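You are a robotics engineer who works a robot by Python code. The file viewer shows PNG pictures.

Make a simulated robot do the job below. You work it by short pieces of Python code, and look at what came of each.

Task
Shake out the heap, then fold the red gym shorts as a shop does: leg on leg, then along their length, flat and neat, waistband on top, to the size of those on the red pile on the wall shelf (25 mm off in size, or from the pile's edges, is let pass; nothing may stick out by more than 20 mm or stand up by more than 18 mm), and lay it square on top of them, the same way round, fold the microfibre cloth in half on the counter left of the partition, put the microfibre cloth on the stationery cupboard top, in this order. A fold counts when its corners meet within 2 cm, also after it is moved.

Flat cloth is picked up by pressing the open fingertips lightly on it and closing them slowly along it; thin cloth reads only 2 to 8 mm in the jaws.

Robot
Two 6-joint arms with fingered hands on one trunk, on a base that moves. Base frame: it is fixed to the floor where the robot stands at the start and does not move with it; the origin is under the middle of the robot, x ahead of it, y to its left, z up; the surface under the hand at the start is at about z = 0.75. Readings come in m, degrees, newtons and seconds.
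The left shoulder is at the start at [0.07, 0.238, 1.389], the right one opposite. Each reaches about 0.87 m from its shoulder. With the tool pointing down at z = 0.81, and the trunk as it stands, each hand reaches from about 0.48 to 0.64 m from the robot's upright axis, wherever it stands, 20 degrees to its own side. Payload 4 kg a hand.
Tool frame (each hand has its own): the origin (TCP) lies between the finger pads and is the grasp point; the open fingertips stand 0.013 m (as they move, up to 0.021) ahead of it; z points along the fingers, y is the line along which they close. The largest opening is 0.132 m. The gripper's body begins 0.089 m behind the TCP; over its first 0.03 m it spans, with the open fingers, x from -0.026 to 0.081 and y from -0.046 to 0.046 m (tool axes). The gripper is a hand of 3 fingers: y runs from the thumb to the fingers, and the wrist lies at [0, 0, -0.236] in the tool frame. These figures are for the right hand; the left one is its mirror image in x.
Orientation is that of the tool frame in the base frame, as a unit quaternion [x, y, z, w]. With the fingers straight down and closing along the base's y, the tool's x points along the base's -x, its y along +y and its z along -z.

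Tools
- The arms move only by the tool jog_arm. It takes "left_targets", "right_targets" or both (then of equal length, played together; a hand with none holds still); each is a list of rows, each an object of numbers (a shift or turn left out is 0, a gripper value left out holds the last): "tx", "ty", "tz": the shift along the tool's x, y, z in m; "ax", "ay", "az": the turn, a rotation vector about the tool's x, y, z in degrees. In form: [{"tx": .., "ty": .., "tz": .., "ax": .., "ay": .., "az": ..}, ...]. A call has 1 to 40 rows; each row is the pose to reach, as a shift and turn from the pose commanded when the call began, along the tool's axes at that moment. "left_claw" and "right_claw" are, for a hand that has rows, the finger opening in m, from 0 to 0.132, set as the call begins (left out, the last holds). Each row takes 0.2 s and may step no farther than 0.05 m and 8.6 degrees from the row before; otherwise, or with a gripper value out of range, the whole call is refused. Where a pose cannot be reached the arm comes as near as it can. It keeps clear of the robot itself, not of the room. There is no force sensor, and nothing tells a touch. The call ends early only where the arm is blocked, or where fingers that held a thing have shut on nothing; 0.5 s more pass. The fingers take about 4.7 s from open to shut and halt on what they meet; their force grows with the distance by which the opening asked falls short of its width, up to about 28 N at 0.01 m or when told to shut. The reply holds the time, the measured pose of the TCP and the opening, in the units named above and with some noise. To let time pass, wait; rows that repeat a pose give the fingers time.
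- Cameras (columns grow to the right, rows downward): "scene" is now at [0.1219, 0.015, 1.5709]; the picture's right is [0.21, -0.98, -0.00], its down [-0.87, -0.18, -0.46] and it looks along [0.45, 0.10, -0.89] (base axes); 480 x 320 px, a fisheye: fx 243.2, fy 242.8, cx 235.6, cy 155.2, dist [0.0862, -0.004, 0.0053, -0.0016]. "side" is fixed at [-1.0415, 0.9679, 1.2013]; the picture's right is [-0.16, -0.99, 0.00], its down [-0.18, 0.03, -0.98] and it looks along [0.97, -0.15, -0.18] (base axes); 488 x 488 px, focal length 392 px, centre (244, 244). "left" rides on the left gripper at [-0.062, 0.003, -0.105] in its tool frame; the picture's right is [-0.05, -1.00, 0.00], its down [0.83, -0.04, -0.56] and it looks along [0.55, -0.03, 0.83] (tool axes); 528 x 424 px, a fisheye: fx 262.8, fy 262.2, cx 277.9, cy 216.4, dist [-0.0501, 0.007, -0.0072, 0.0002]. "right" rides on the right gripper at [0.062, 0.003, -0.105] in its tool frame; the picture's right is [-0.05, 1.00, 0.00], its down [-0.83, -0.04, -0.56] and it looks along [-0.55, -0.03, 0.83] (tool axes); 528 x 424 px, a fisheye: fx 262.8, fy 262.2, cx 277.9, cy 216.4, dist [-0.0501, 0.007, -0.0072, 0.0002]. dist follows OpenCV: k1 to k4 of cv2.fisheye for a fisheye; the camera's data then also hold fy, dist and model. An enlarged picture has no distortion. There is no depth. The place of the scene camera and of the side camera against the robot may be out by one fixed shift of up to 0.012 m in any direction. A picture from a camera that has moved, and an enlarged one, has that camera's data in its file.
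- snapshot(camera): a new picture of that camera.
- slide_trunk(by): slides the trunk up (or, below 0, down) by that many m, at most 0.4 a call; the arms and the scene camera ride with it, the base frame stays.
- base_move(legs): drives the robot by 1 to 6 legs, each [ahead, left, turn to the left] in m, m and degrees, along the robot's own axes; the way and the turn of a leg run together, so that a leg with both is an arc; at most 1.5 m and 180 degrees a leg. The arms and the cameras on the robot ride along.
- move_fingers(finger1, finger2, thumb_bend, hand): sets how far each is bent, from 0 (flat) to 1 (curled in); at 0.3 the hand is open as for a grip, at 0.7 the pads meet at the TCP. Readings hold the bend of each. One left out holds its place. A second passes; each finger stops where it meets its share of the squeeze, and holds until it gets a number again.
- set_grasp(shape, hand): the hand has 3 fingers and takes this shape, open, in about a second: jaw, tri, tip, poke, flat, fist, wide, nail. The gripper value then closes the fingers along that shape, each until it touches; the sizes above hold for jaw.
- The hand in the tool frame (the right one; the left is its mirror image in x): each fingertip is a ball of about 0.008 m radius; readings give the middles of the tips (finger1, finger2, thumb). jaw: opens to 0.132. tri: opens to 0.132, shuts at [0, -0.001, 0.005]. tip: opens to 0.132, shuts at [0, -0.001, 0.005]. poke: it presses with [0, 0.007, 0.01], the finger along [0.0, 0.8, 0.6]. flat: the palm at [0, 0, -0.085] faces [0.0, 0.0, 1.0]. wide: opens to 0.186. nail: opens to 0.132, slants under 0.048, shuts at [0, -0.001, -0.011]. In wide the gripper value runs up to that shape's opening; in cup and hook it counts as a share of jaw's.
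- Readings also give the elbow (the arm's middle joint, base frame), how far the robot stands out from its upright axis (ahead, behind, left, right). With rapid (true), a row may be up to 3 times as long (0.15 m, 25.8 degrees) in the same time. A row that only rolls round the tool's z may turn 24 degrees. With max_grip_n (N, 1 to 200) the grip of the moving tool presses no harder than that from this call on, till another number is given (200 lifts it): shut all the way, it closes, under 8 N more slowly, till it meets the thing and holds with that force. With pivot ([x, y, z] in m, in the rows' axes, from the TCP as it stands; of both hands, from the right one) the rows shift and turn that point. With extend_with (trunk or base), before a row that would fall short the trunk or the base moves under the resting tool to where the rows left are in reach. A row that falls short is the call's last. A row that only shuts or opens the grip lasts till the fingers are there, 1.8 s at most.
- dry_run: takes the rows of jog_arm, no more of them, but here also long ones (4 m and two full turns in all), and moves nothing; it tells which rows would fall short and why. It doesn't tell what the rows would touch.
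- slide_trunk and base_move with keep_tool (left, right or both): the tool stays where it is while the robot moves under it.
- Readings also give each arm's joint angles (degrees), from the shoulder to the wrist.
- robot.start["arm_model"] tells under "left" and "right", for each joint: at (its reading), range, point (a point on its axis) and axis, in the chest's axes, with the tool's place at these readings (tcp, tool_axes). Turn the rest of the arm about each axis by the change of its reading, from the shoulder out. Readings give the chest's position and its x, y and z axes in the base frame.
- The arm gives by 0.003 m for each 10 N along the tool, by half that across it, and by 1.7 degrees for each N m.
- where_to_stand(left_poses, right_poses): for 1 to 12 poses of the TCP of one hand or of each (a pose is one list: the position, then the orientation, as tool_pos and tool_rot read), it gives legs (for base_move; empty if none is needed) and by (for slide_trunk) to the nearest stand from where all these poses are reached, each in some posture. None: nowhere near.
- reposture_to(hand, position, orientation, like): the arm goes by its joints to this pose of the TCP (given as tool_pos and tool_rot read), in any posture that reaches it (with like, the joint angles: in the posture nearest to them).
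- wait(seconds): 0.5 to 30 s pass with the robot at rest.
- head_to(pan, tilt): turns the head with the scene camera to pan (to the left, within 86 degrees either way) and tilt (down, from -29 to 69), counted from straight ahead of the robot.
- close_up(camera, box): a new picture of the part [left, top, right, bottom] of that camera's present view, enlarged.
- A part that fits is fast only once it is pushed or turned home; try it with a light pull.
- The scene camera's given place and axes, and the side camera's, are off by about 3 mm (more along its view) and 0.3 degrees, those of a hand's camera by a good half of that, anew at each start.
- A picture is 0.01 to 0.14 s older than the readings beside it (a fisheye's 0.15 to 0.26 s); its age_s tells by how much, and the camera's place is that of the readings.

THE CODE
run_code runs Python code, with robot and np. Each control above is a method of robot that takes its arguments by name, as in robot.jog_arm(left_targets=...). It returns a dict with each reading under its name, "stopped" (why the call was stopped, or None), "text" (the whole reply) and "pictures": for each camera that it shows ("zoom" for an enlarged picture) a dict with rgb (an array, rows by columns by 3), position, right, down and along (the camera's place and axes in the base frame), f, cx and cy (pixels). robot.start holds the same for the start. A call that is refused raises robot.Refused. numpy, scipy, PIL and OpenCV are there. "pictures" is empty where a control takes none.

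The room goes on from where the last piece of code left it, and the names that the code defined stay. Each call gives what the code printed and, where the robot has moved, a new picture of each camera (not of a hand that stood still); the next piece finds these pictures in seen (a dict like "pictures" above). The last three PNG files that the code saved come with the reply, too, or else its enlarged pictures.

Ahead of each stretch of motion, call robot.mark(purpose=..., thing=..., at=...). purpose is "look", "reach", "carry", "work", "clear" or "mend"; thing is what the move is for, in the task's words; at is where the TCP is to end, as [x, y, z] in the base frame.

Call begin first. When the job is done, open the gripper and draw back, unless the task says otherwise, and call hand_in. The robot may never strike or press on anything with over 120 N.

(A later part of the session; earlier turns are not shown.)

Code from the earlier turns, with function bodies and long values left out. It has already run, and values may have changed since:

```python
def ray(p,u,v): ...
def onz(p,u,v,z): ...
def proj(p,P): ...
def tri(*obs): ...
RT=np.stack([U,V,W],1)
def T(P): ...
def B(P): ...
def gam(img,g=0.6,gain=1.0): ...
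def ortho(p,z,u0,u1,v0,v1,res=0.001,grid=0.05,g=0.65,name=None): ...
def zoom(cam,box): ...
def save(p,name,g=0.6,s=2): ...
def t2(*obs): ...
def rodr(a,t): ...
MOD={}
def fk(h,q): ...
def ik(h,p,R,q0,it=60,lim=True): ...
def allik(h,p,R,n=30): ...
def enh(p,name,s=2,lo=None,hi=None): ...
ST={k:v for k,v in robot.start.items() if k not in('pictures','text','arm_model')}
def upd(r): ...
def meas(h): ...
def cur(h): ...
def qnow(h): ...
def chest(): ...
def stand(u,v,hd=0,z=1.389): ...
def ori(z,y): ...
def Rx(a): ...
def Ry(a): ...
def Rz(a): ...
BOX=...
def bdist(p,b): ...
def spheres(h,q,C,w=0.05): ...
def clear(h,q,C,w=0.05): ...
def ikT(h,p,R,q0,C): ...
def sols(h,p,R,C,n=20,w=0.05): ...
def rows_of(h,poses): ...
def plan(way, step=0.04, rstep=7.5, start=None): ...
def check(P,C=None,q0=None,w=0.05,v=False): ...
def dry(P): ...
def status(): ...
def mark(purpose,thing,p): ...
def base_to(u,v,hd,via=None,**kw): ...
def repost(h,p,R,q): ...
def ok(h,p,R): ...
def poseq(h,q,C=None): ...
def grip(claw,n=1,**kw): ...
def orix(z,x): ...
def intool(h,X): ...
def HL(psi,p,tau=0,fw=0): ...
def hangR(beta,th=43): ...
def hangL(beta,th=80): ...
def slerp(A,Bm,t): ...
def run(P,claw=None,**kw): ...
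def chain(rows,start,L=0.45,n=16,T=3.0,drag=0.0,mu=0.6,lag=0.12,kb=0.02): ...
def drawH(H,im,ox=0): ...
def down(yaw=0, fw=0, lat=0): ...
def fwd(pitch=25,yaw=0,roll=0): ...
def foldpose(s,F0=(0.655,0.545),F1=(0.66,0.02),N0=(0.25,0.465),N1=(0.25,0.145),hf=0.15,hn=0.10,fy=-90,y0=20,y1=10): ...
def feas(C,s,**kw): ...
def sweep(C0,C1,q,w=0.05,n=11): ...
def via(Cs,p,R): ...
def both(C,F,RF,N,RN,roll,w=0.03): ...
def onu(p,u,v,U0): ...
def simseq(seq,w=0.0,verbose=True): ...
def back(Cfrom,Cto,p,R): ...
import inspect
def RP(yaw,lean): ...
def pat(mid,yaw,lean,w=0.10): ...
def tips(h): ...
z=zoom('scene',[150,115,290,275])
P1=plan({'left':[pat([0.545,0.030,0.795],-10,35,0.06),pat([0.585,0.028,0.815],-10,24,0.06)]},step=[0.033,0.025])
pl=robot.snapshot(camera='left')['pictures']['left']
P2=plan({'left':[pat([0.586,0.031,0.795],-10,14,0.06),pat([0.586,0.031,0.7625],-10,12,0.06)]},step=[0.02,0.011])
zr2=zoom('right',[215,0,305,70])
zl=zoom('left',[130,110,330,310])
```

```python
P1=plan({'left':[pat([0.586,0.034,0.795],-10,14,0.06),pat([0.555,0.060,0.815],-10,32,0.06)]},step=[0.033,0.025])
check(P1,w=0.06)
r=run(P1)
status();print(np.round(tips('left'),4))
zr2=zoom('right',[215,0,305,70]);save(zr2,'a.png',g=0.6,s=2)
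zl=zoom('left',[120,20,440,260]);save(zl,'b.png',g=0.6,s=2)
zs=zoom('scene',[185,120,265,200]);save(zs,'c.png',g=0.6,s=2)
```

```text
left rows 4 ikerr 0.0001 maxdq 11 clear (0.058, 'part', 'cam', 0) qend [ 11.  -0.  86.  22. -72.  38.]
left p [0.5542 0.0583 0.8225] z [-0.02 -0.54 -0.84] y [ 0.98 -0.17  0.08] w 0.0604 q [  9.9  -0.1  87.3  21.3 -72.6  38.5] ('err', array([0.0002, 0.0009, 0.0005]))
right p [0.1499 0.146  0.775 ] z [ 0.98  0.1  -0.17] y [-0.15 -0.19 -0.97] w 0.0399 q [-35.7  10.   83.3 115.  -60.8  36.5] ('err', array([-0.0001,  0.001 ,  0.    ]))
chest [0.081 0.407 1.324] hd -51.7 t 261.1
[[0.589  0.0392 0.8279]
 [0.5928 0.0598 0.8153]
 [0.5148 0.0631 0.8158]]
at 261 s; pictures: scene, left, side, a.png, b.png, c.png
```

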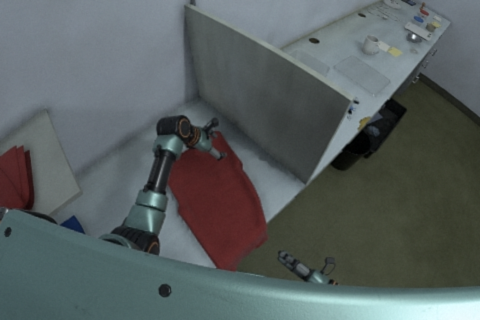

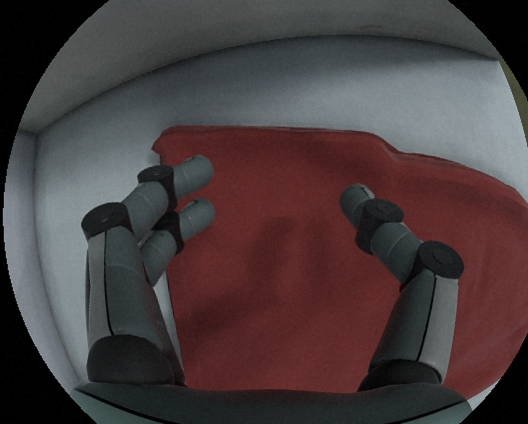

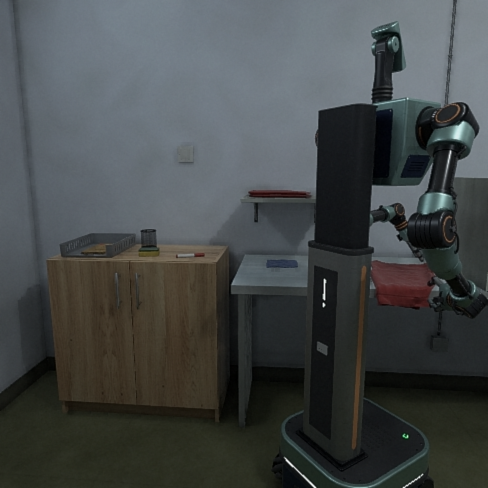

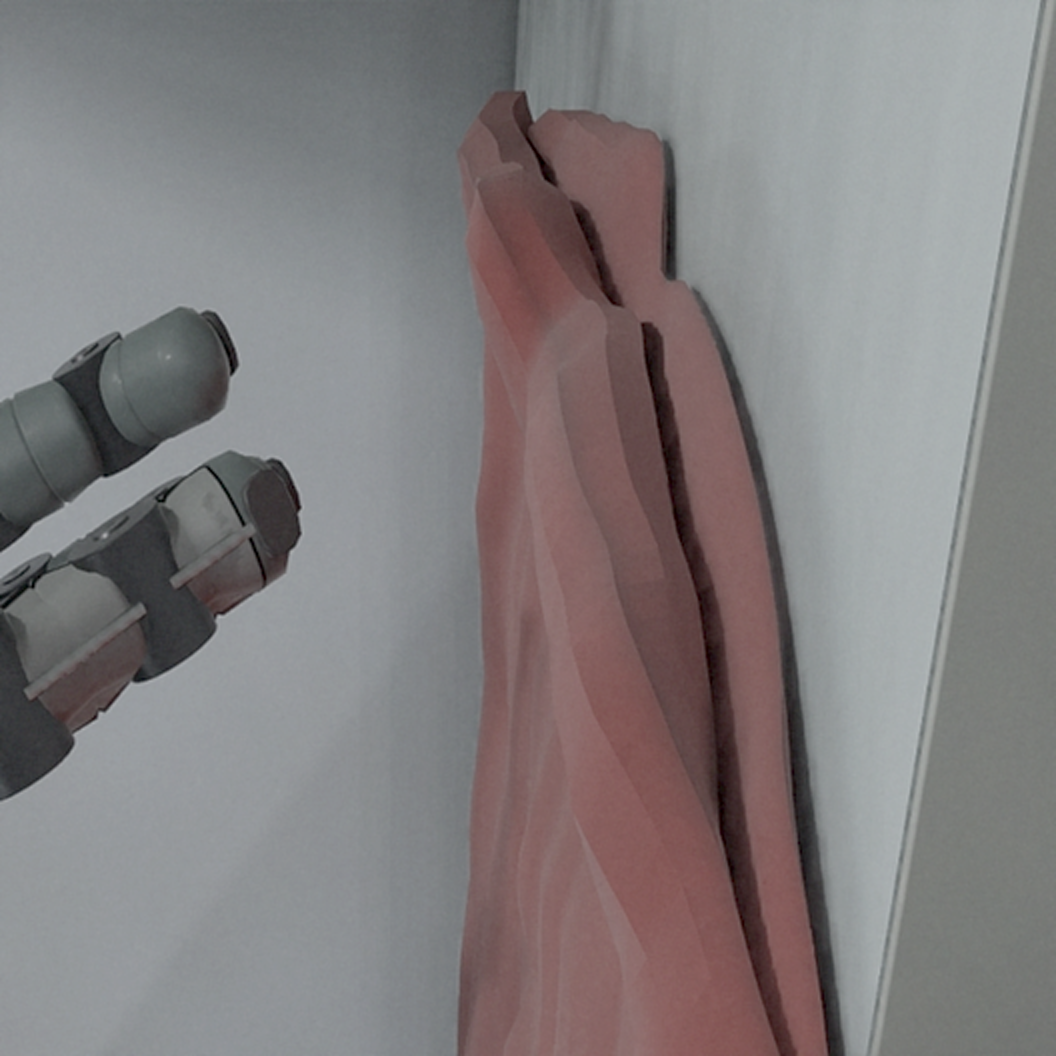

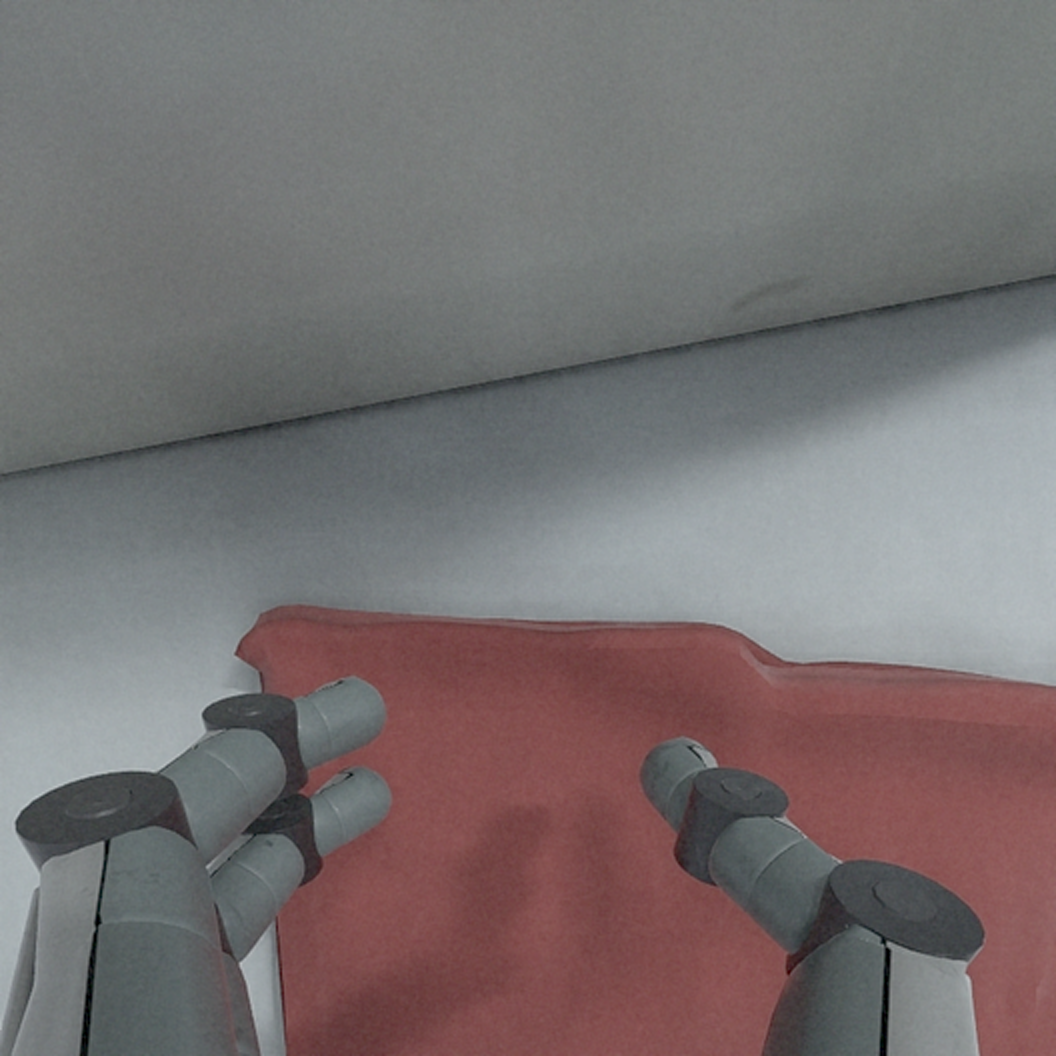

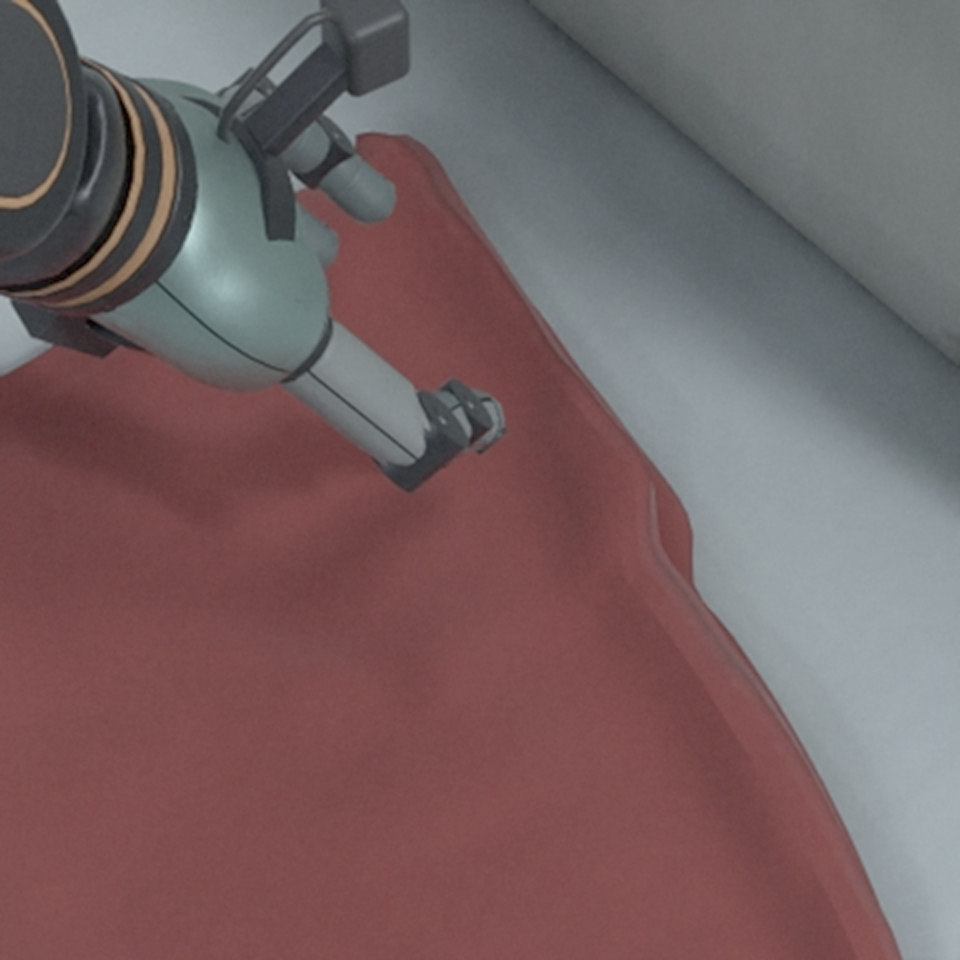

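```python
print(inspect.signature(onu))
for nm,(x,y),u in [('top corner',(458,155),0.625),('top tip',(510,92),0.62),('flange',(470,240),0.52),('lower corner',(540,118),0.61),('hip ridge',(528,420),0.43),('lower bump',(662,135),0.48),('shadow',(676,160),0.48),('far sil',(480,520),0.62)]:
    o,d=ray(zr2,x/2,y/2);o=T(o);d=RT.T@d;print(nm,np.round(o+d*(u-o[0])/d[0],4))
ps=robot.snapshot(camera='scene')['pictures']['scene']
z=zoom('scene',[150,115,290,275]);ortho(z,0.762,0.18,0.75,-0.06,0.36,res=0.0006,name='c.png')
print(ST['trunk travel left (down, up)'],ST['stands out'])
```

```text
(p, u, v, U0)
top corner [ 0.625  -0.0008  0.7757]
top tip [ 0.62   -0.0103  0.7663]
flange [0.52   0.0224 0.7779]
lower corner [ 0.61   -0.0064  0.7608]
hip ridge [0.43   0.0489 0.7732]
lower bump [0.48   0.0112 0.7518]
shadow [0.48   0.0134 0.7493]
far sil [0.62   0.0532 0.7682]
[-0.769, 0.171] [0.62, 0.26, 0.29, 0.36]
at 261 s; pictures: c.png
```

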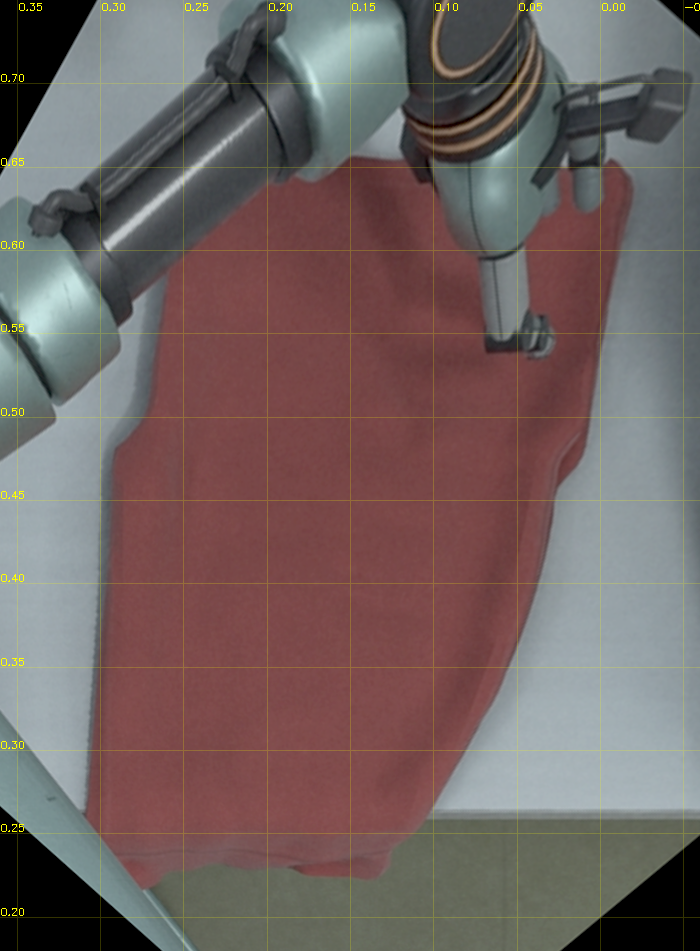

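```python
W=0.08
P2=plan({'left':[pat([0.485,0.070,0.792],-16,44,W),pat([0.481,0.056,0.772],-16,45,W),pat([0.475,0.034,0.768],-16,45,W),pat([0.4725,0.024,0.760],-16,45,W)]},step=[0.03,0.013,0.009,0.007])
check(P2,w=W)
mark('work','red gym shorts: smooth the side edge flat',P2['left'][-1][0])
r=run(P2,claw={'left':W})
status();print(np.round(tips('left'),4))
zr2=zoom('right',[215,0,305,70]);save(zr2,'a.png',g=0.6,s=2)
zl=zoom('left',[100,60,440,300]);save(zl,'b.png',g=0.6,s=2)
```

```text
left rows 10 ikerr 0.0002 maxdq 6 clear (0.064, 'counter', 'palm', 9) qend [  5.  -6.  76.  34. -55.  19.]
left p [0.4713 0.0245 0.7695] z [-0.14 -0.7  -0.7 ] y [ 0.96 -0.28  0.09] w 0.079 q [  4.6  -5.7  77.6  34.1 -55.6  19.3] ('err', array([-0.0003,  0.0013,  0.0021]))
right p [0.1495 0.1468 0.7751] z [ 0.98  0.1  -0.17] y [-0.15 -0.19 -0.97] w 0.0399 q [-35.7  10.   83.3 115.  -60.8  36.5] ('err', array([-0.0005,  0.0018,  0.0001]))
chest [0.08  0.408 1.324] hd -51.7 t 263.5
[[ 0.5126 -0.0001  0.7788]
 [ 0.5207  0.0157  0.7623]
 [ 0.4236  0.0352  0.7624]]
at 264 s; pictures: scene, left, side, a.png, b.png
```

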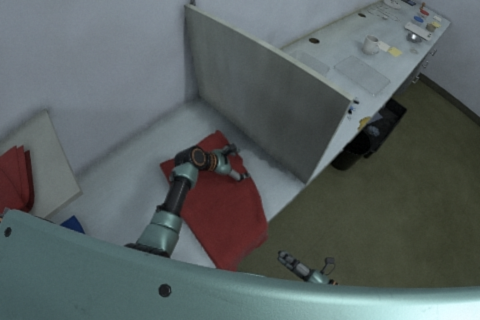

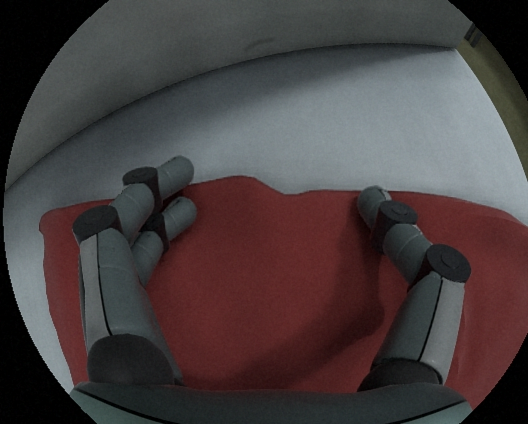

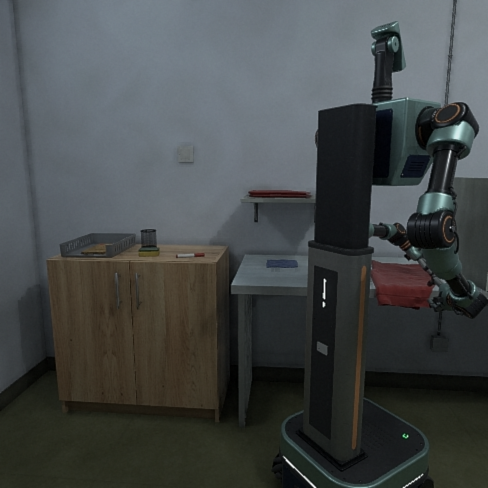

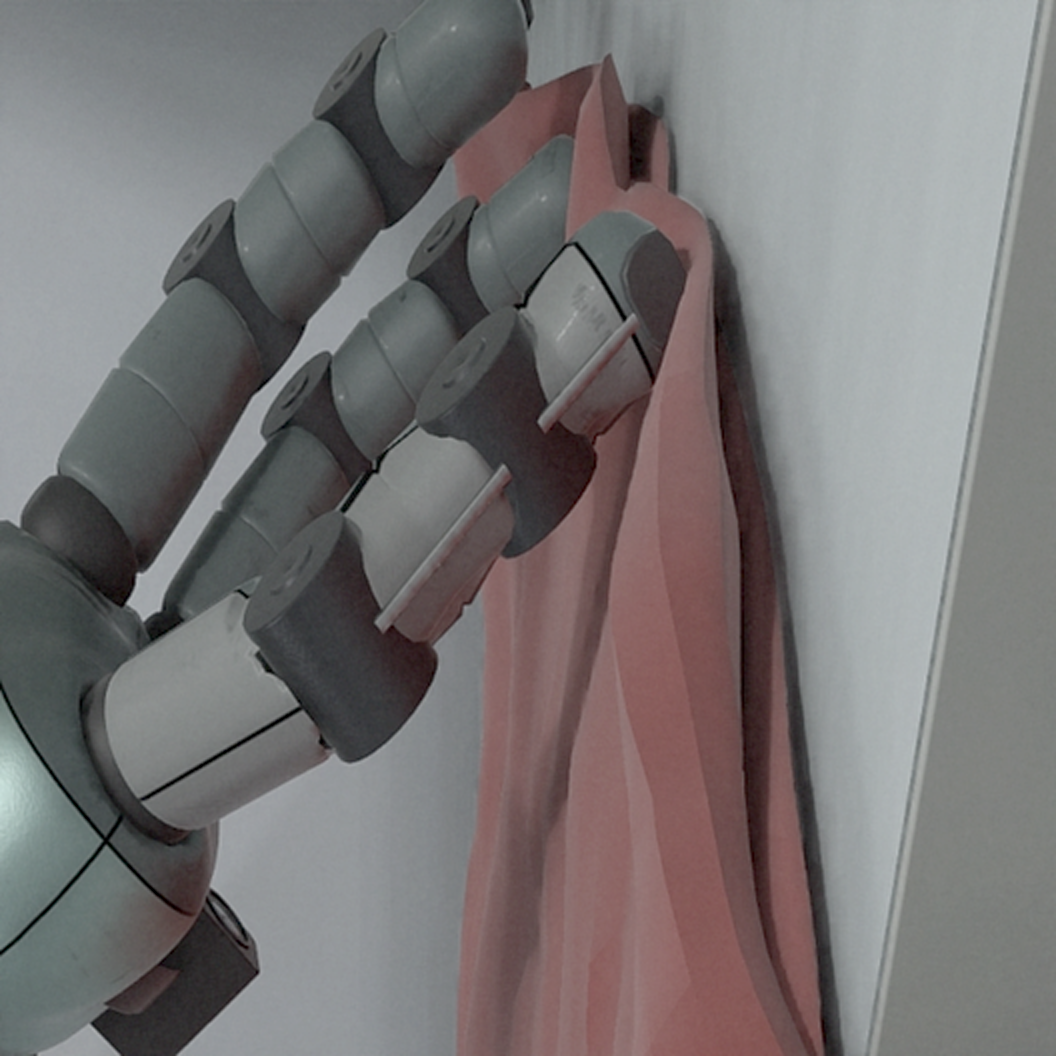

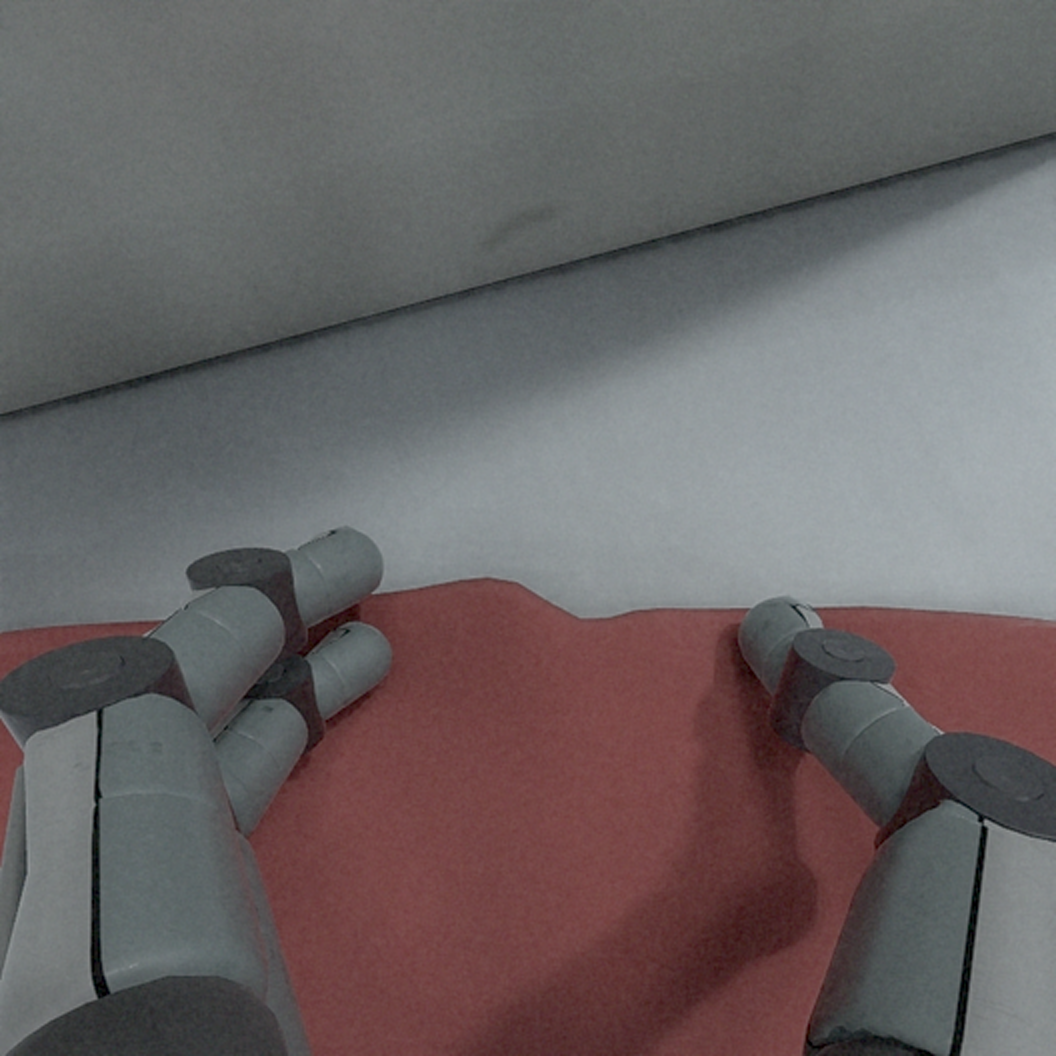

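```python
P1=plan({'left':[pat([0.473,0.028,0.795],-16,45,W),pat([0.46,0.13,0.86],-16,40,W)]},step=[0.035,0.04])
check(P1,w=W)
mark('clear','red gym shorts',P1['left'][-1][0])
r=run(P1)
status()
pr=robot.snapshot(camera='right')['pictures']['right']
zr2=zoom('right',[215,0,400,300]);save(zr2,'a.png',g=0.6,s=2)
z2=zoom('side',[365,245,445,325]);save(z2,'b.png',g=0.6,s=2)
zs=zoom('scene',[205,205,285,285]);save(zs,'c.png',g=0.6,s=2)
```

```text
left rows 6 ikerr 0.0000 maxdq 8 clear (0.081, 'counter', 'palm', 0) qend [-10.   0. 114.  30. -76.  34.]
left p [0.4585 0.1294 0.8674] z [-0.11 -0.64 -0.76] y [ 0.96 -0.27  0.08] w 0.079 q [-11.1   0.2 114.6  30.2 -76.   34. ] ('err', array([-0.0005,  0.0009,  0.0001]))
right p [0.1498 0.1466 0.7752] z [ 0.98  0.1  -0.17] y [-0.15 -0.19 -0.97] w 0.0399 q [-35.7  10.   83.3 115.  -60.8  36.5] ('err', array([-0.0002,  0.0016,  0.0002]))
chest [0.081 0.408 1.324] hd -51.7 t 265.8
at 266 s; pictures: scene, left, side, a.png, b.png, c.png
```

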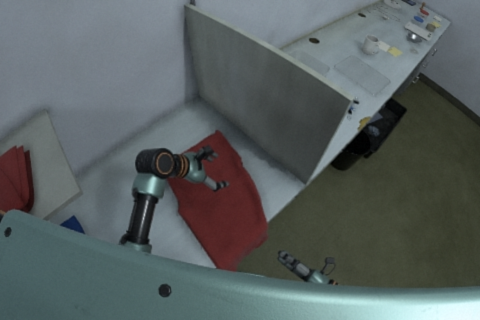

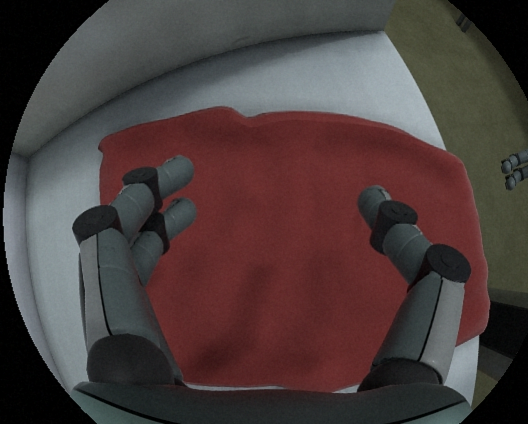

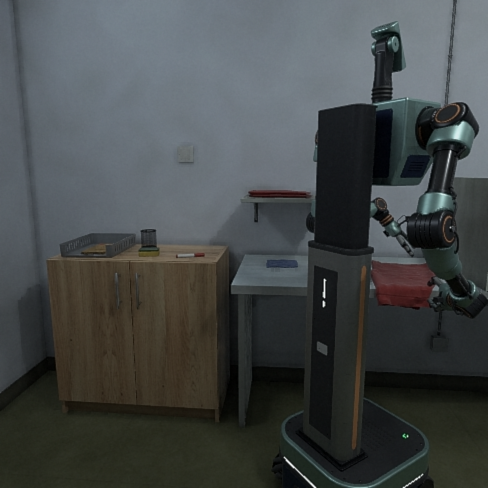

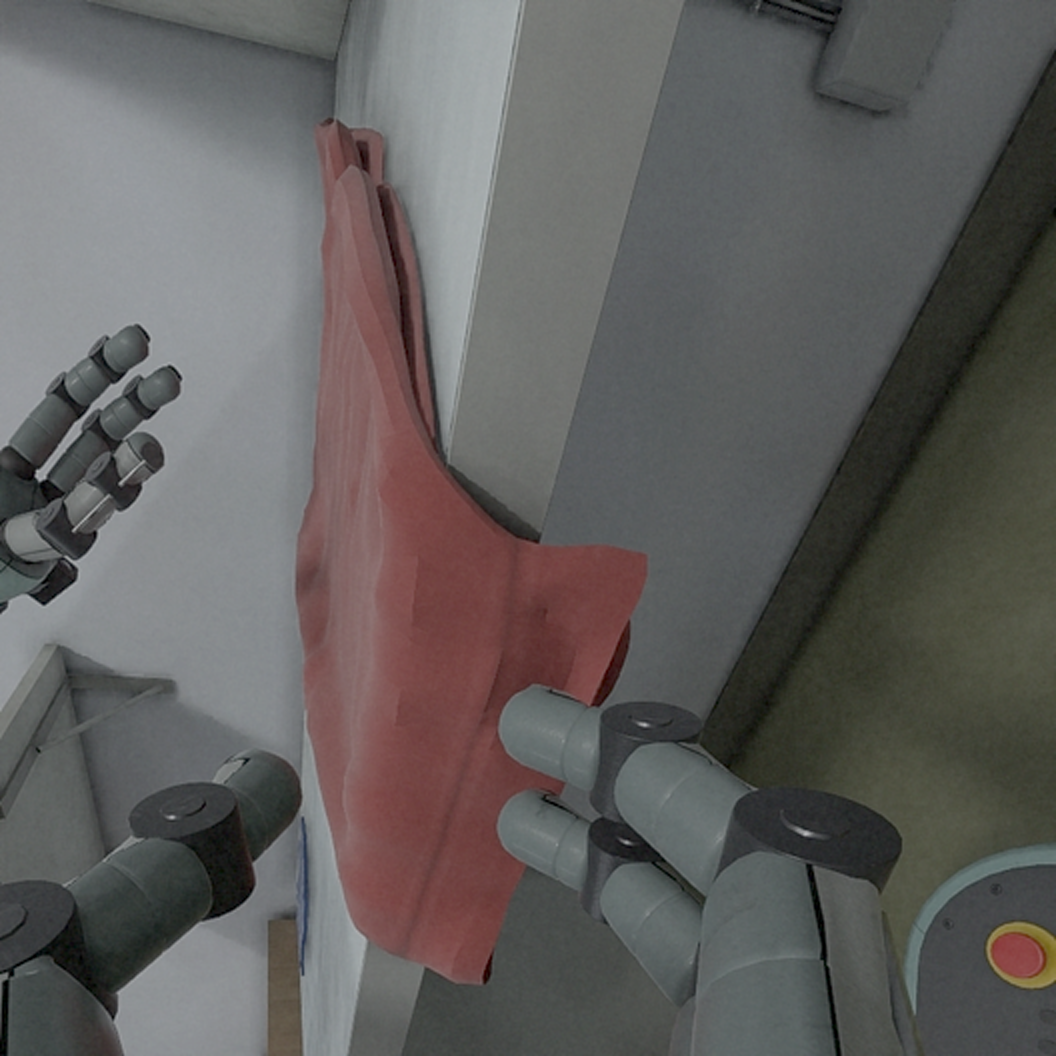

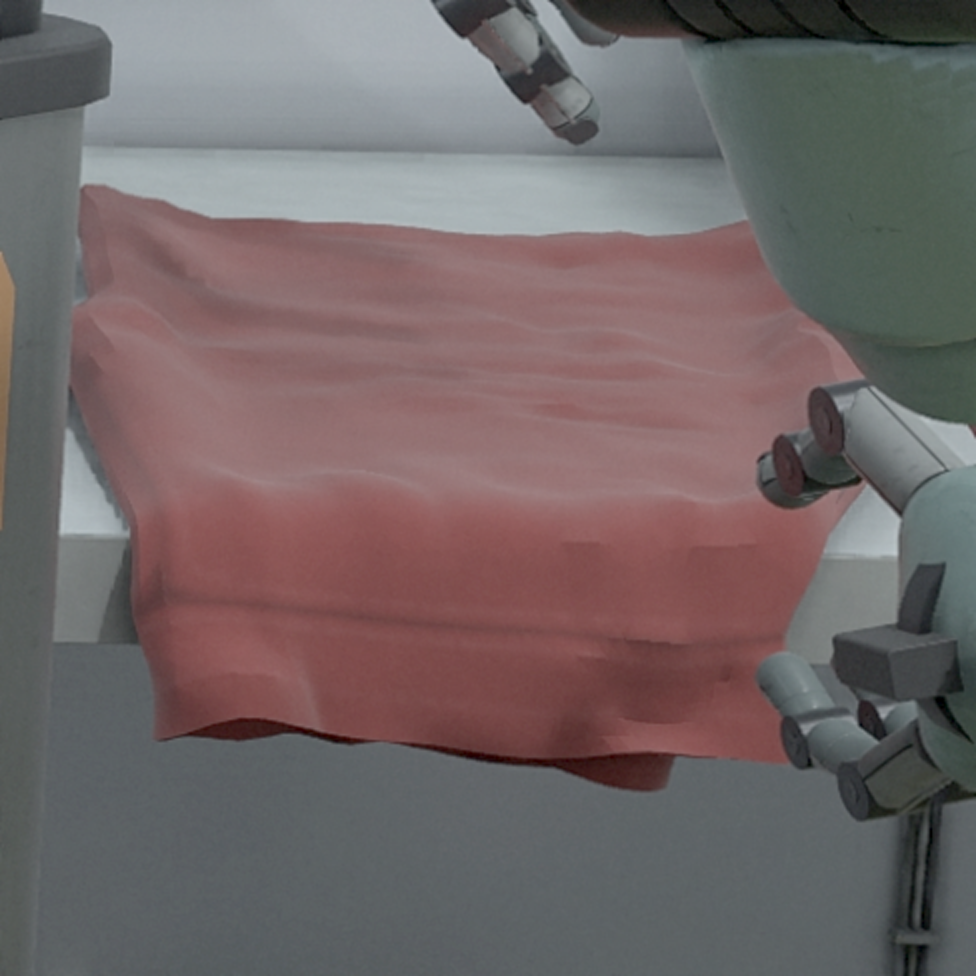

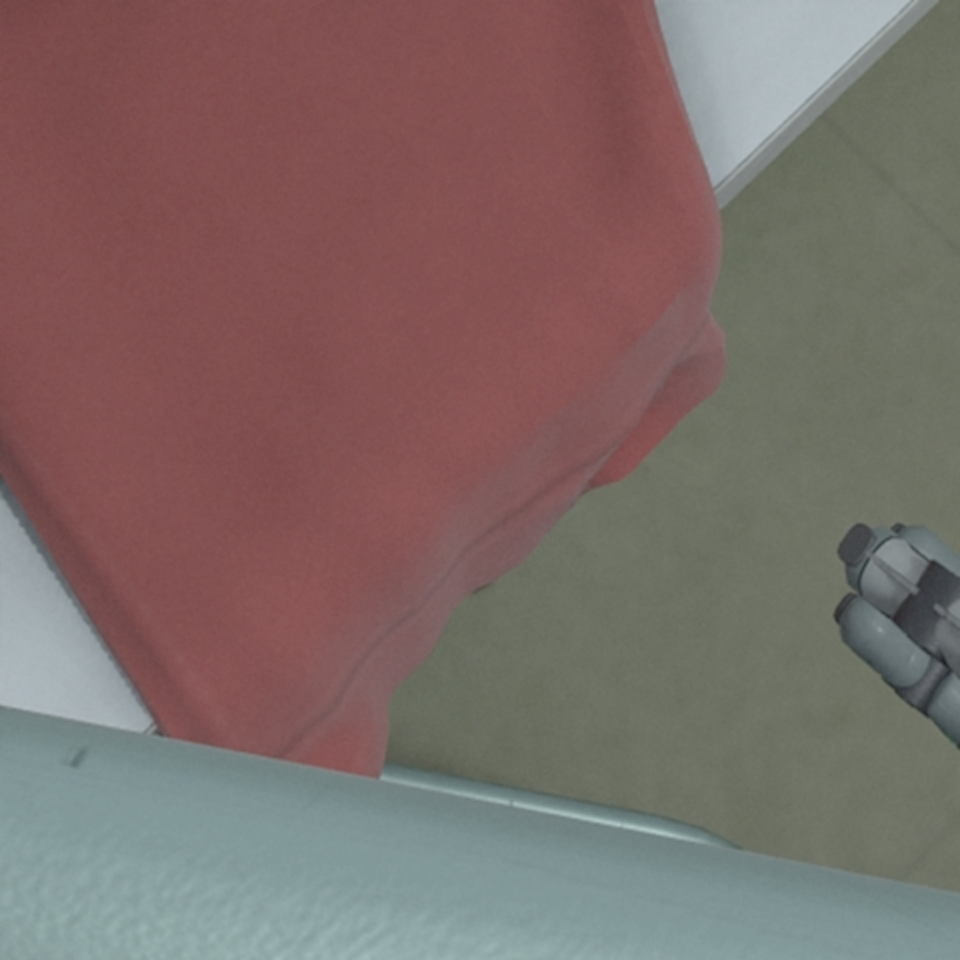

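```python
print('centre edge',t2((z2,157/2,740/2),(zr2,482/2,984/2)))
print('centre seam',t2((z2,135/2,598/2),(zr2,410/2,957/2)))
print('top side corner',t2((zs,724/2,350/2),(zr2,647/2,554/2)))
print('side seam',t2((z2,786/2,640/2),(zr2,518/2,540/2)))
print('lower low pt',t2((z2,668/2,788/2),(zr2,630/2,625/2)))
print('inner hem',t2((z2,90/2,186/2),(zr2,296/2,575/2)))
pl=robot.snapshot(camera='left')['pictures']['left']
print('top side corner',t2((pl,467,162),(zr2,647/2,554/2)))
print(BOX)
```

```text
centre edge (array([0.2168, 0.3063, 0.7031]), [0.0004, 0.0004])
centre seam (array([0.238 , 0.31  , 0.7378]), [0.0047, 0.0047])
top side corner (array([0.234 , 0.1146, 0.6929]), [0.0036, 0.0036])
side seam (array([0.2267, 0.1167, 0.7369]), [0.0017, 0.0017])
lower low pt (array([0.2418, 0.1426, 0.6837]), [0.0008, 0.0008])
inner hem (array([0.5987, 0.2504, 0.7878]), [0.0085, 0.0085])
top side corner (array([0.1997, 0.1079, 0.7124]), [0.002, 0.002])
{'counter': ([0.264, -1.2, 0.715], [0.865, 0.885, 0.75]), 'part': ([0.264, -0.105, 0.75], [0.865, -0.083, 1.178]), 'shelf': ([0.52, 0.443, 1.06], [0.865, 0.866, 1.084]), 'pile': ([0.57, 0.53, 1.08], [0.83, 0.832, 1.112]), 'wall': ([0.862, -3, 0], [1.2, 3, 3]), 'cup': ([0.4, 0.95, 0], [0.865, 1.8, 0.82]), 'br1': ([0.72, 0.5, 0.95], [0.865, 0.53, 1.06])}
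at 266 s; pictures: none, as the robot has not moved
```

```python
print(MOD['left']['rng'])
def G(h,phi,psi,up=1):
    f,s=np.radians(phi),np.radians(psi);t=np.array([np.cos(f),0,np.sin(f)]);n=np.array([-np.sin(f),0,np.cos(f)])
    return ori(np.cos(s)*t+np.sin(s)*np.array([0,1 if h=='right' else -1,0]),up*n)
def best(h,p,R,C,w=0.04):
    s=sols(h,p,R,C,n=8,w=w);return s
for (bu,bz) in [(-0.25,1.05),(-0.15,1.05),(-0.15,1.15),(-0.08,1.1)]:
    C=stand(bu,0.29,0,bz);print('stance',bu,bz)
    for h,p,phi,psis in (('right',[0.236,0.148,0.703],52,(15,30,45)),('left',[0.228,0.288,0.715],45,(50,62,72))):
        for psi in psis:
            print('  ',h,psi,[(list(q.astype(int)),c) for q,c in best(h,p,G(h,phi,psi,1),C,0.06)])
```

```text
[[ -66.   170. ]
 [  -8.5  147. ]
 [   2.   144. ]
 [-164.   164. ]
 [-115.   115. ]
 [-172.   172. ]]
stance -0.25 1.05
   right 15 [([np.int64(2), np.int64(-4), np.int64(52), np.int64(-18), np.int64(87), np.int64(-2)], (0.104, 'counter', 'palm'))]
   right 30 [([np.int64(2), np.int64(2), np.int64(57), np.int64(-28), np.int64(85), np.int64(4)], (0.093, 'counter', 'palm'))]
   right 45 [([np.int64(3), np.int64(8), np.int64(61), np.int64(-39), np.int64(84), np.int64(11)], (0.075, 'counter', 'palm')), ([np.int64(3), np.int64(8), np.int64(61), np.int64(141), np.int64(-84), np.int64(-169)], (0.075, 'counter', 'palm'))]
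   left 50 [([np.int64(-3), np.int64(-8), np.int64(75), np.int64(120), np.int64(-71), np.int64(-160)], (0.067, 'counter', 'palm')), ([np.int64(-3), np.int64(-8), np.int64(75), np.int64(-60), np.int64(71), np.int64(20)], (0.067, 'counter', 'palm'))]
   left 62 [([np.int64(0), np.int64(-4), np.int64(78), np.int64(-70), np.int64(74), np.int64(30)], (0.048, 'counter', 'palm')), ([np.int64(0), np.int64(-4), np.int64(78), np.int64(110), np.int64(-74), np.int64(-151)], (0.048, 'counter', 'palm'))]
   left 72 [([np.int64(4), np.int64(-2), np.int64(79), np.int64(-78), np.int64(79), np.int64(36)], (0.03, 'counter', 'palm')), ([np.int64(4), np.int64(-2), np.int64(79), np.int64(102), np.int64(-79), np.int64(-144)], (0.03, 'counter', 'palm'))]
stance -0.15 1.05
   right 15 [([np.int64(-16), np.int64(-4), np.int64(69), np.int64(-19), np.int64(88), np.int64(-1)], (0.104, 'counter', 'palm'))]
   right 30 [([np.int64(-16), np.int64(3), np.int64(74), np.int64(-27), np.int64(85), np.int64(4)], (0.093, 'counter', 'palm'))]
   right 45 [([np.int64(-15), np.int64(10), np.int64(78), np.int64(-36), np.int64(83), np.int64(10)], (0.075, 'counter', 'palm')), ([np.int64(-15), np.int64(10), np.int64(78), np.int64(144), np.int64(-83), np.int64(-170)], (0.075, 'counter', 'palm'))]
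   left 50 []
   left 62 [([np.int64(-18), np.int64(-5), np.int64(94), np.int64(-71), np.int64(76), np.int64(29)], (0.048, 'counter', 'palm')), ([np.int64(-18), np.int64(-5), np.int64(94), np.int64(109), np.int64(-76), np.int64(-151)], (0.048, 'counter', 'palm'))]
   left 72 [([np.int64(-14), np.int64(-3), np.int64(97), np.int64(-78), np.int64(79), np.int64(36)], (0.03, 'counter', 'palm')), ([np.int64(-14), np.int64(-3), np.int64(97), np.int64(102), np.int64(-79), np.int64(-144)], (0.03, 'counter', 'palm'))]
stance -0.15 1.15
   right 15 []
   right 30 []
   right 45 [([np.int64(2), np.int64(7), np.int64(37), np.int64(-41), np.int64(103), np.int64(-5)], (0.075, 'counter', 'palm'))]
   left 50 [([np.int64(-9), np.int64(-7), np.int64(59), np.int64(-56), np.int64(84), np.int64(2)], (0.067, 'counter', 'palm'))]
   left 62 [([np.int64(-9), np.int64(-4), np.int64(66), np.int64(-66), np.int64(83), np.int64(11)], (0.048, 'counter', 'palm')), ([np.int64(-9), np.int64(-4), np.int64(66), np.int64(114), np.int64(-83), np.int64(-169)], (0.048, 'counter', 'palm'))]
   left 72 [([np.int64(-7), np.int64(-2), np.int64(71), np.int64(-75), np.int64(84), np.int64(18)], (0.03, 'counter', 'palm')), ([np.int64(-7), np.int64(-2), np.int64(71), np.int64(105), np.int64(-84), np.int64(-162)], (0.03, 'counter', 'palm'))]
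stance -0.08 1.1
   right 15 [([np.int64(-18), np.int64(-4), np.int64(57), np.int64(-19), np.int64(102), np.int64(-5)], (0.104, 'counter', 'palm'))]
   right 30 [([np.int64(-19), np.int64(3), np.int64(63), np.int64(-28), np.int64(97), np.int64(-3)], (0.093, 'counter', 'palm'))]
   right 45 [([np.int64(-20), np.int64(9), np.int64(71), np.int64(-36), np.int64(93), np.int64(1)], (0.075, 'counter', 'palm'))]
   left 50 []
   left 62 [([np.int64(-25), np.int64(-5), np.int64(90), np.int64(-68), np.int64(81), np.int64(17)], (0.048, 'counter', 'palm')), ([np.int64(-25), np.int64(-5), np.int64(90), np.int64(112), np.int64(-81), np.int64(-163)], (0.048, 'counter', 'palm'))]
   left 72 [([np.int64(-23), np.int64(-3), np.int64(94), np.int64(-76), np.int64(82), np.int64(25)], (0.03, 'counter', 'palm')), ([np.int64(-23), np.int64(-3), np.int64(94), np.int64(104), np.int64(-82), np.int64(-155)], (0.03, 'counter', 'palm'))]
at 266 s; pictures: none, as the robot has not moved
```

```python
np.set_printoptions(suppress=True,linewidth=200)
def W2(u,z,phi,vR=0.148,vL=0.288,pr=32,pl=60,dz=0):
    return {'left':([u,vL,z+dz],G('left',phi,pl,1)),'right':([u,vR,z+dz],G('right',phi,pr,-1))}
def tv(phi): f=np.radians(phi);return np.array([np.cos(f),0,np.sin(f)])
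gR=np.array([0.236,0.148,0.703]);gL=np.array([0.228,0.288,0.715])
DZ=0.22
pre={'left':(gL-0.10*tv(45)+[0,0.02,DZ],G('left',45,60,1)),'right':(gR-0.10*tv(52)+[0,-0.01,DZ],G('right',52,32,-1))}
bu,bv=-0.15,0.29
seq=[('base',(bu,bv,0)),('arm',{'left':([0.20,0.36,0.90],G('left',-10,70,1)),'right':([0.14,0.16,0.82],G('right',20,38,-1))}),('arm',pre),('base',(bu,bv,0,-DZ)),
 ('arm',{'left':(gL,G('left',45,60,1)),'right':(gR,G('right',52,32,-1))}),
 ('arm',W2(0.19,0.77,0)),('arm',W2(0.15,0.79,-30)),('base',(bu,bv,0,0.21)),('arm',W2(0.20,1.01,-75)),('arm',W2(0.30,0.97,-95)),('base',(bu+0.10,bv,0,0)),('arm',W2(0.42,0.87,-110)),('arm',W2(0.47,0.79,-120))]
C,q,pose=simseq(seq,w=0.04)
```

```text
left (0.066, 'shelf', 'wrist', np.float64(0.3))
right (0.158, 'counter', 'cam', np.float64(0.8))
after base {'left': array([0.304, 0.414, 0.867]), 'right': array([0.099, 0.181, 0.775])}
left rows 13 ikerr 0.0000 maxdq 12 clear (0.144, 'counter', 'palm', 12) qend [-23.  10.  98. 102. -69. -95.]
right rows 13 ikerr 0.0000 maxdq 3 clear (0.155, 'counter', 'cam', 11) qend [-27.   4.  64. 144. -78.  12.]
arm-arm 0.189
left rows 8 ikerr 0.0237 maxdq 11 clear (0.119, 'counter', 'palm', 7) qend [ -17.   -2.   66.  118.  -87. -172.]
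right rows 8 ikerr 0.0196 maxdq 18 clear (0.098, 'counter', 'palm', 7) qend [   8.    3.    7.  145. -115.  -18.]
arm-arm 0.141
left (0.105, 'counter', 'palm', np.float64(0.3))
right (0.094, 'counter', 'cam', np.float64(0.3))
after base {'left': array([0.157, 0.308, 0.644]), 'right': array([0.174, 0.138, 0.624])}
left rows 6 ikerr 0.0104 maxdq 3 clear (0.051, 'counter', 'palm', 5) qend [ -14.   -5.   80.  114.  -79. -162.]
right rows 6 ikerr 1.2465 maxdq 233 clear (-0.027, 'part', 'cam', 5) qend [ 10.  82. 129.  82. -65. 172.]
arm-arm 0.137
left rows 7 ikerr 0.0140 maxdq 10 clear (0.054, 'counter', 'palm', 0) qend [-35.  -8. 120.  84. -65. -96.]
right rows 7 ikerr 0.3450 maxdq 149 clear (0.071, 'counter', 'cam', 0) qend [-50.  11. 126. -54.  29. 172.]
arm-arm 0.102
left rows 4 ikerr 0.0574 maxdq 11 clear (0.116, 'counter', 'palm', 0) qend [-41.  -8. 137.  61. -77. -55.]
right rows 4 ikerr 0.7211 maxdq 183 clear (0.144, 'counter', 'palm', 0) qend [ -61.   29.  144. -141.   24.  -11.]
arm-arm 0.102
left (0.149, 'counter', 'palm', np.float64(0.0))
right (0.157, 'counter', 'cam', np.float64(0.0))
after base {'left': array([0.15 , 0.288, 1.   ]), 'right': array([0.15 , 0.148, 1.   ])}
left rows 6 ikerr 0.0629 maxdq 11 clear (0.279, 'counter', 'palm', 0) qend [ -12.   -8.  131.   49. -105.    7.]
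right rows 6 ikerr 0.1128 maxdq 23 clear (0.104, 'part', 'wrist', 5) qend [  -7.   20.  143. -128.  105.   30.]
arm-arm 0.145
left rows 6 ikerr 0.0324 maxdq 6 clear (0.155, 'shelf', 'wrist', 5) qend [  10.   -7.  100.   56. -103.   22.]
right rows 6 ikerr 0.0405 maxdq 7 clear (0.05, 'part', 'wrist', 4) qend [  17.    7.  107. -134.  115.   25.]
arm-arm 0.111
left (0.055, 'shelf', 'wrist', np.float64(1.0))
right (0.05, 'part', 'wrist', np.float64(0.0))
after base {'left': array([0.4  , 0.288, 0.97 ]), 'right': array([0.4  , 0.148, 0.97 ])}
left rows 6 ikerr 0.0000 maxdq 6 clear (0.032, 'shelf', 'wrist', 3) qend [ 18.  -4.  70.  57. -98.  17.]
right rows 6 ikerr 0.0366 maxdq 6 clear (0.05, 'part', 'wrist', 0) qend [  24.    4.   76. -141.  115.   16.]
arm-arm 0.112
left rows 5 ikerr 0.0250 maxdq 24 clear (0.052, 'shelf', 'wrist', 0) qend [ 38.  -3.  25.  58. -88.   4.]
right rows 5 ikerr 0.0173 maxdq 19 clear (0.051, 'part', 'wrist', 0) qend [  44.    3.   28. -147.  101.    4.]
arm-arm 0.118
at 266 s; pictures: none, as the robot has not moved
```

```python
PR,PL=38,66
def W2(u,z,phi,vR=0.148,vL=0.288,phiL=None):
    return {'left':([u,vL,z],G('left',phi if phiL is None else phiL,PL,1)),'right':([u,vR,z],G('right',phi,PR,-1))}
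DZ=0.26
RL0,RR0=G('left',45,PL,1),G('right',50,PR,-1)
pre={'left':(gL-0.075*tv(35)+[0,0.02,DZ],RL0),'right':(gR-0.075*tv(35)+[0,-0.01,DZ],RR0)}
bu,bv=-0.21,0.28
seq=[('base',(bu,bv,0)),('arm',{'left':([0.18,0.35,0.92],G('left',-10,70,1)),'right':([0.12,0.15,0.85],G('right',25,38,-1))}),('arm',pre),('base',(bu,bv,0,-DZ)),
 ('arm',{'left':(gL,RL0),'right':(gR,RR0)}),
 ('arm',W2(0.19,0.755,10)),('arm',W2(0.14,0.765,-20,phiL=-30)),('base',(bu,bv,0,0.22)),('arm',W2(0.14,0.985,-50,phiL=-60)),('base',(bu+0.17,bv,0,0)),('arm',W2(0.39,0.91,-85,phiL=-110)),('arm',W2(0.46,0.80,-115,phiL=-135))]
C,q,pose=simseq(seq,w=0.04)
```

```text
left (0.082, 'shelf', 'wrist', np.float64(0.3))
right (0.196, 'counter', 'cam', np.float64(0.3))
after base {'left': array([0.244, 0.404, 0.867]), 'right': array([0.039, 0.171, 0.775])}
left rows 13 ikerr 0.0000 maxdq 11 clear (0.172, 'counter', 'palm', 12) qend [-17.  10.  98. 100. -69. -89.]
right rows 13 ikerr 0.0000 maxdq 3 clear (0.181, 'counter', 'cam', 12) qend [-24.   5.  67. 144. -76.  13.]
arm-arm 0.189
left rows 8 ikerr 0.0000 maxdq 9 clear (0.146, 'counter', 'wrist', 7) qend [ -13.    1.   82.  113.  -81. -158.]
right rows 8 ikerr 0.0000 maxdq 2 clear (0.132, 'counter', 'palm', 7) qend [ -9.   6.  59. 147. -92.   2.]
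arm-arm 0.148
left (0.087, 'counter', 'palm', np.float64(0.6))
right (0.098, 'counter', 'cam', np.float64(0.5))
after base {'left': array([0.167, 0.308, 0.672]), 'right': array([0.175, 0.138, 0.66 ])}
left rows 4 ikerr 0.0000 maxdq 2 clear (0.041, 'counter', 'palm', 3) qend [  -5.   -2.   83.  109.  -77. -150.]
right rows 4 ikerr 0.0000 maxdq 2 clear (0.053, 'counter', 'cam', 3) qend [ -5.   5.  65. 146. -83.   8.]
arm-arm 0.119
left rows 6 ikerr 0.0000 maxdq 9 clear (0.045, 'counter', 'palm', 0) qend [-20.  -3. 112.  90. -67. -98.]
right rows 6 ikerr 0.0001 maxdq 13 clear (0.056, 'counter', 'cam', 0) qend [-36.  12. 119. 124. -36.  60.]
arm-arm 0.118
left rows 6 ikerr 0.0000 maxdq 9 clear (0.096, 'counter', 'palm', 0) qend [-26.  -5. 130.  69. -76. -44.]
right rows 6 ikerr 0.0001 maxdq 16 clear (0.107, 'counter', 'cam', 0) qend [-47.  26. 142.  64. -26. 143.]
arm-arm 0.118
left (0.133, 'counter', 'palm', np.float64(0.0))
right (0.149, 'counter', 'cam', np.float64(0.0))
after base {'left': array([0.14 , 0.288, 0.985]), 'right': array([0.14 , 0.148, 0.985])}
left rows 4 ikerr 0.0000 maxdq 10 clear (0.271, 'counter', 'palm', 0) qend [-17.  -6. 131.  62. -91.  -7.]
right rows 4 ikerr 0.1205 maxdq 21 clear (0.145, 'part', 'cam', 3) qend [-30.  38. 144.  51. -59. 172.]
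arm-arm 0.123
left (0.196, 'shelf', 'palm', np.float64(1.0))
right (0.042, 'part', 'wrist', np.float64(1.0))
after base {'left': array([0.31 , 0.288, 0.985]), 'right': array([0.31 , 0.148, 0.985])}
left rows 7 ikerr 0.0000 maxdq 7 clear (0.059, 'shelf', 'wrist', 6) qend [   9.   -2.   91.   67. -102.   28.]
right rows 7 ikerr 0.1368 maxdq 11 clear (0.03, 'part', 'fore', 4) qend [   5.   10.  114.   51. -105.  172.]
arm-arm 0.109
left rows 7 ikerr 0.0126 maxdq 17 clear (0.052, 'counter', 'palm', 6) qend [ 36.  -1.  29.  66. -96.  19.]
right rows 7 ikerr 0.1339 maxdq 14 clear (0.03, 'part', 'wrist', 0) qend [  34.    4.   49.   42. -106.  172.]
arm-arm 0.110
at 266 s; pictures: none, as the robot has not moved
```

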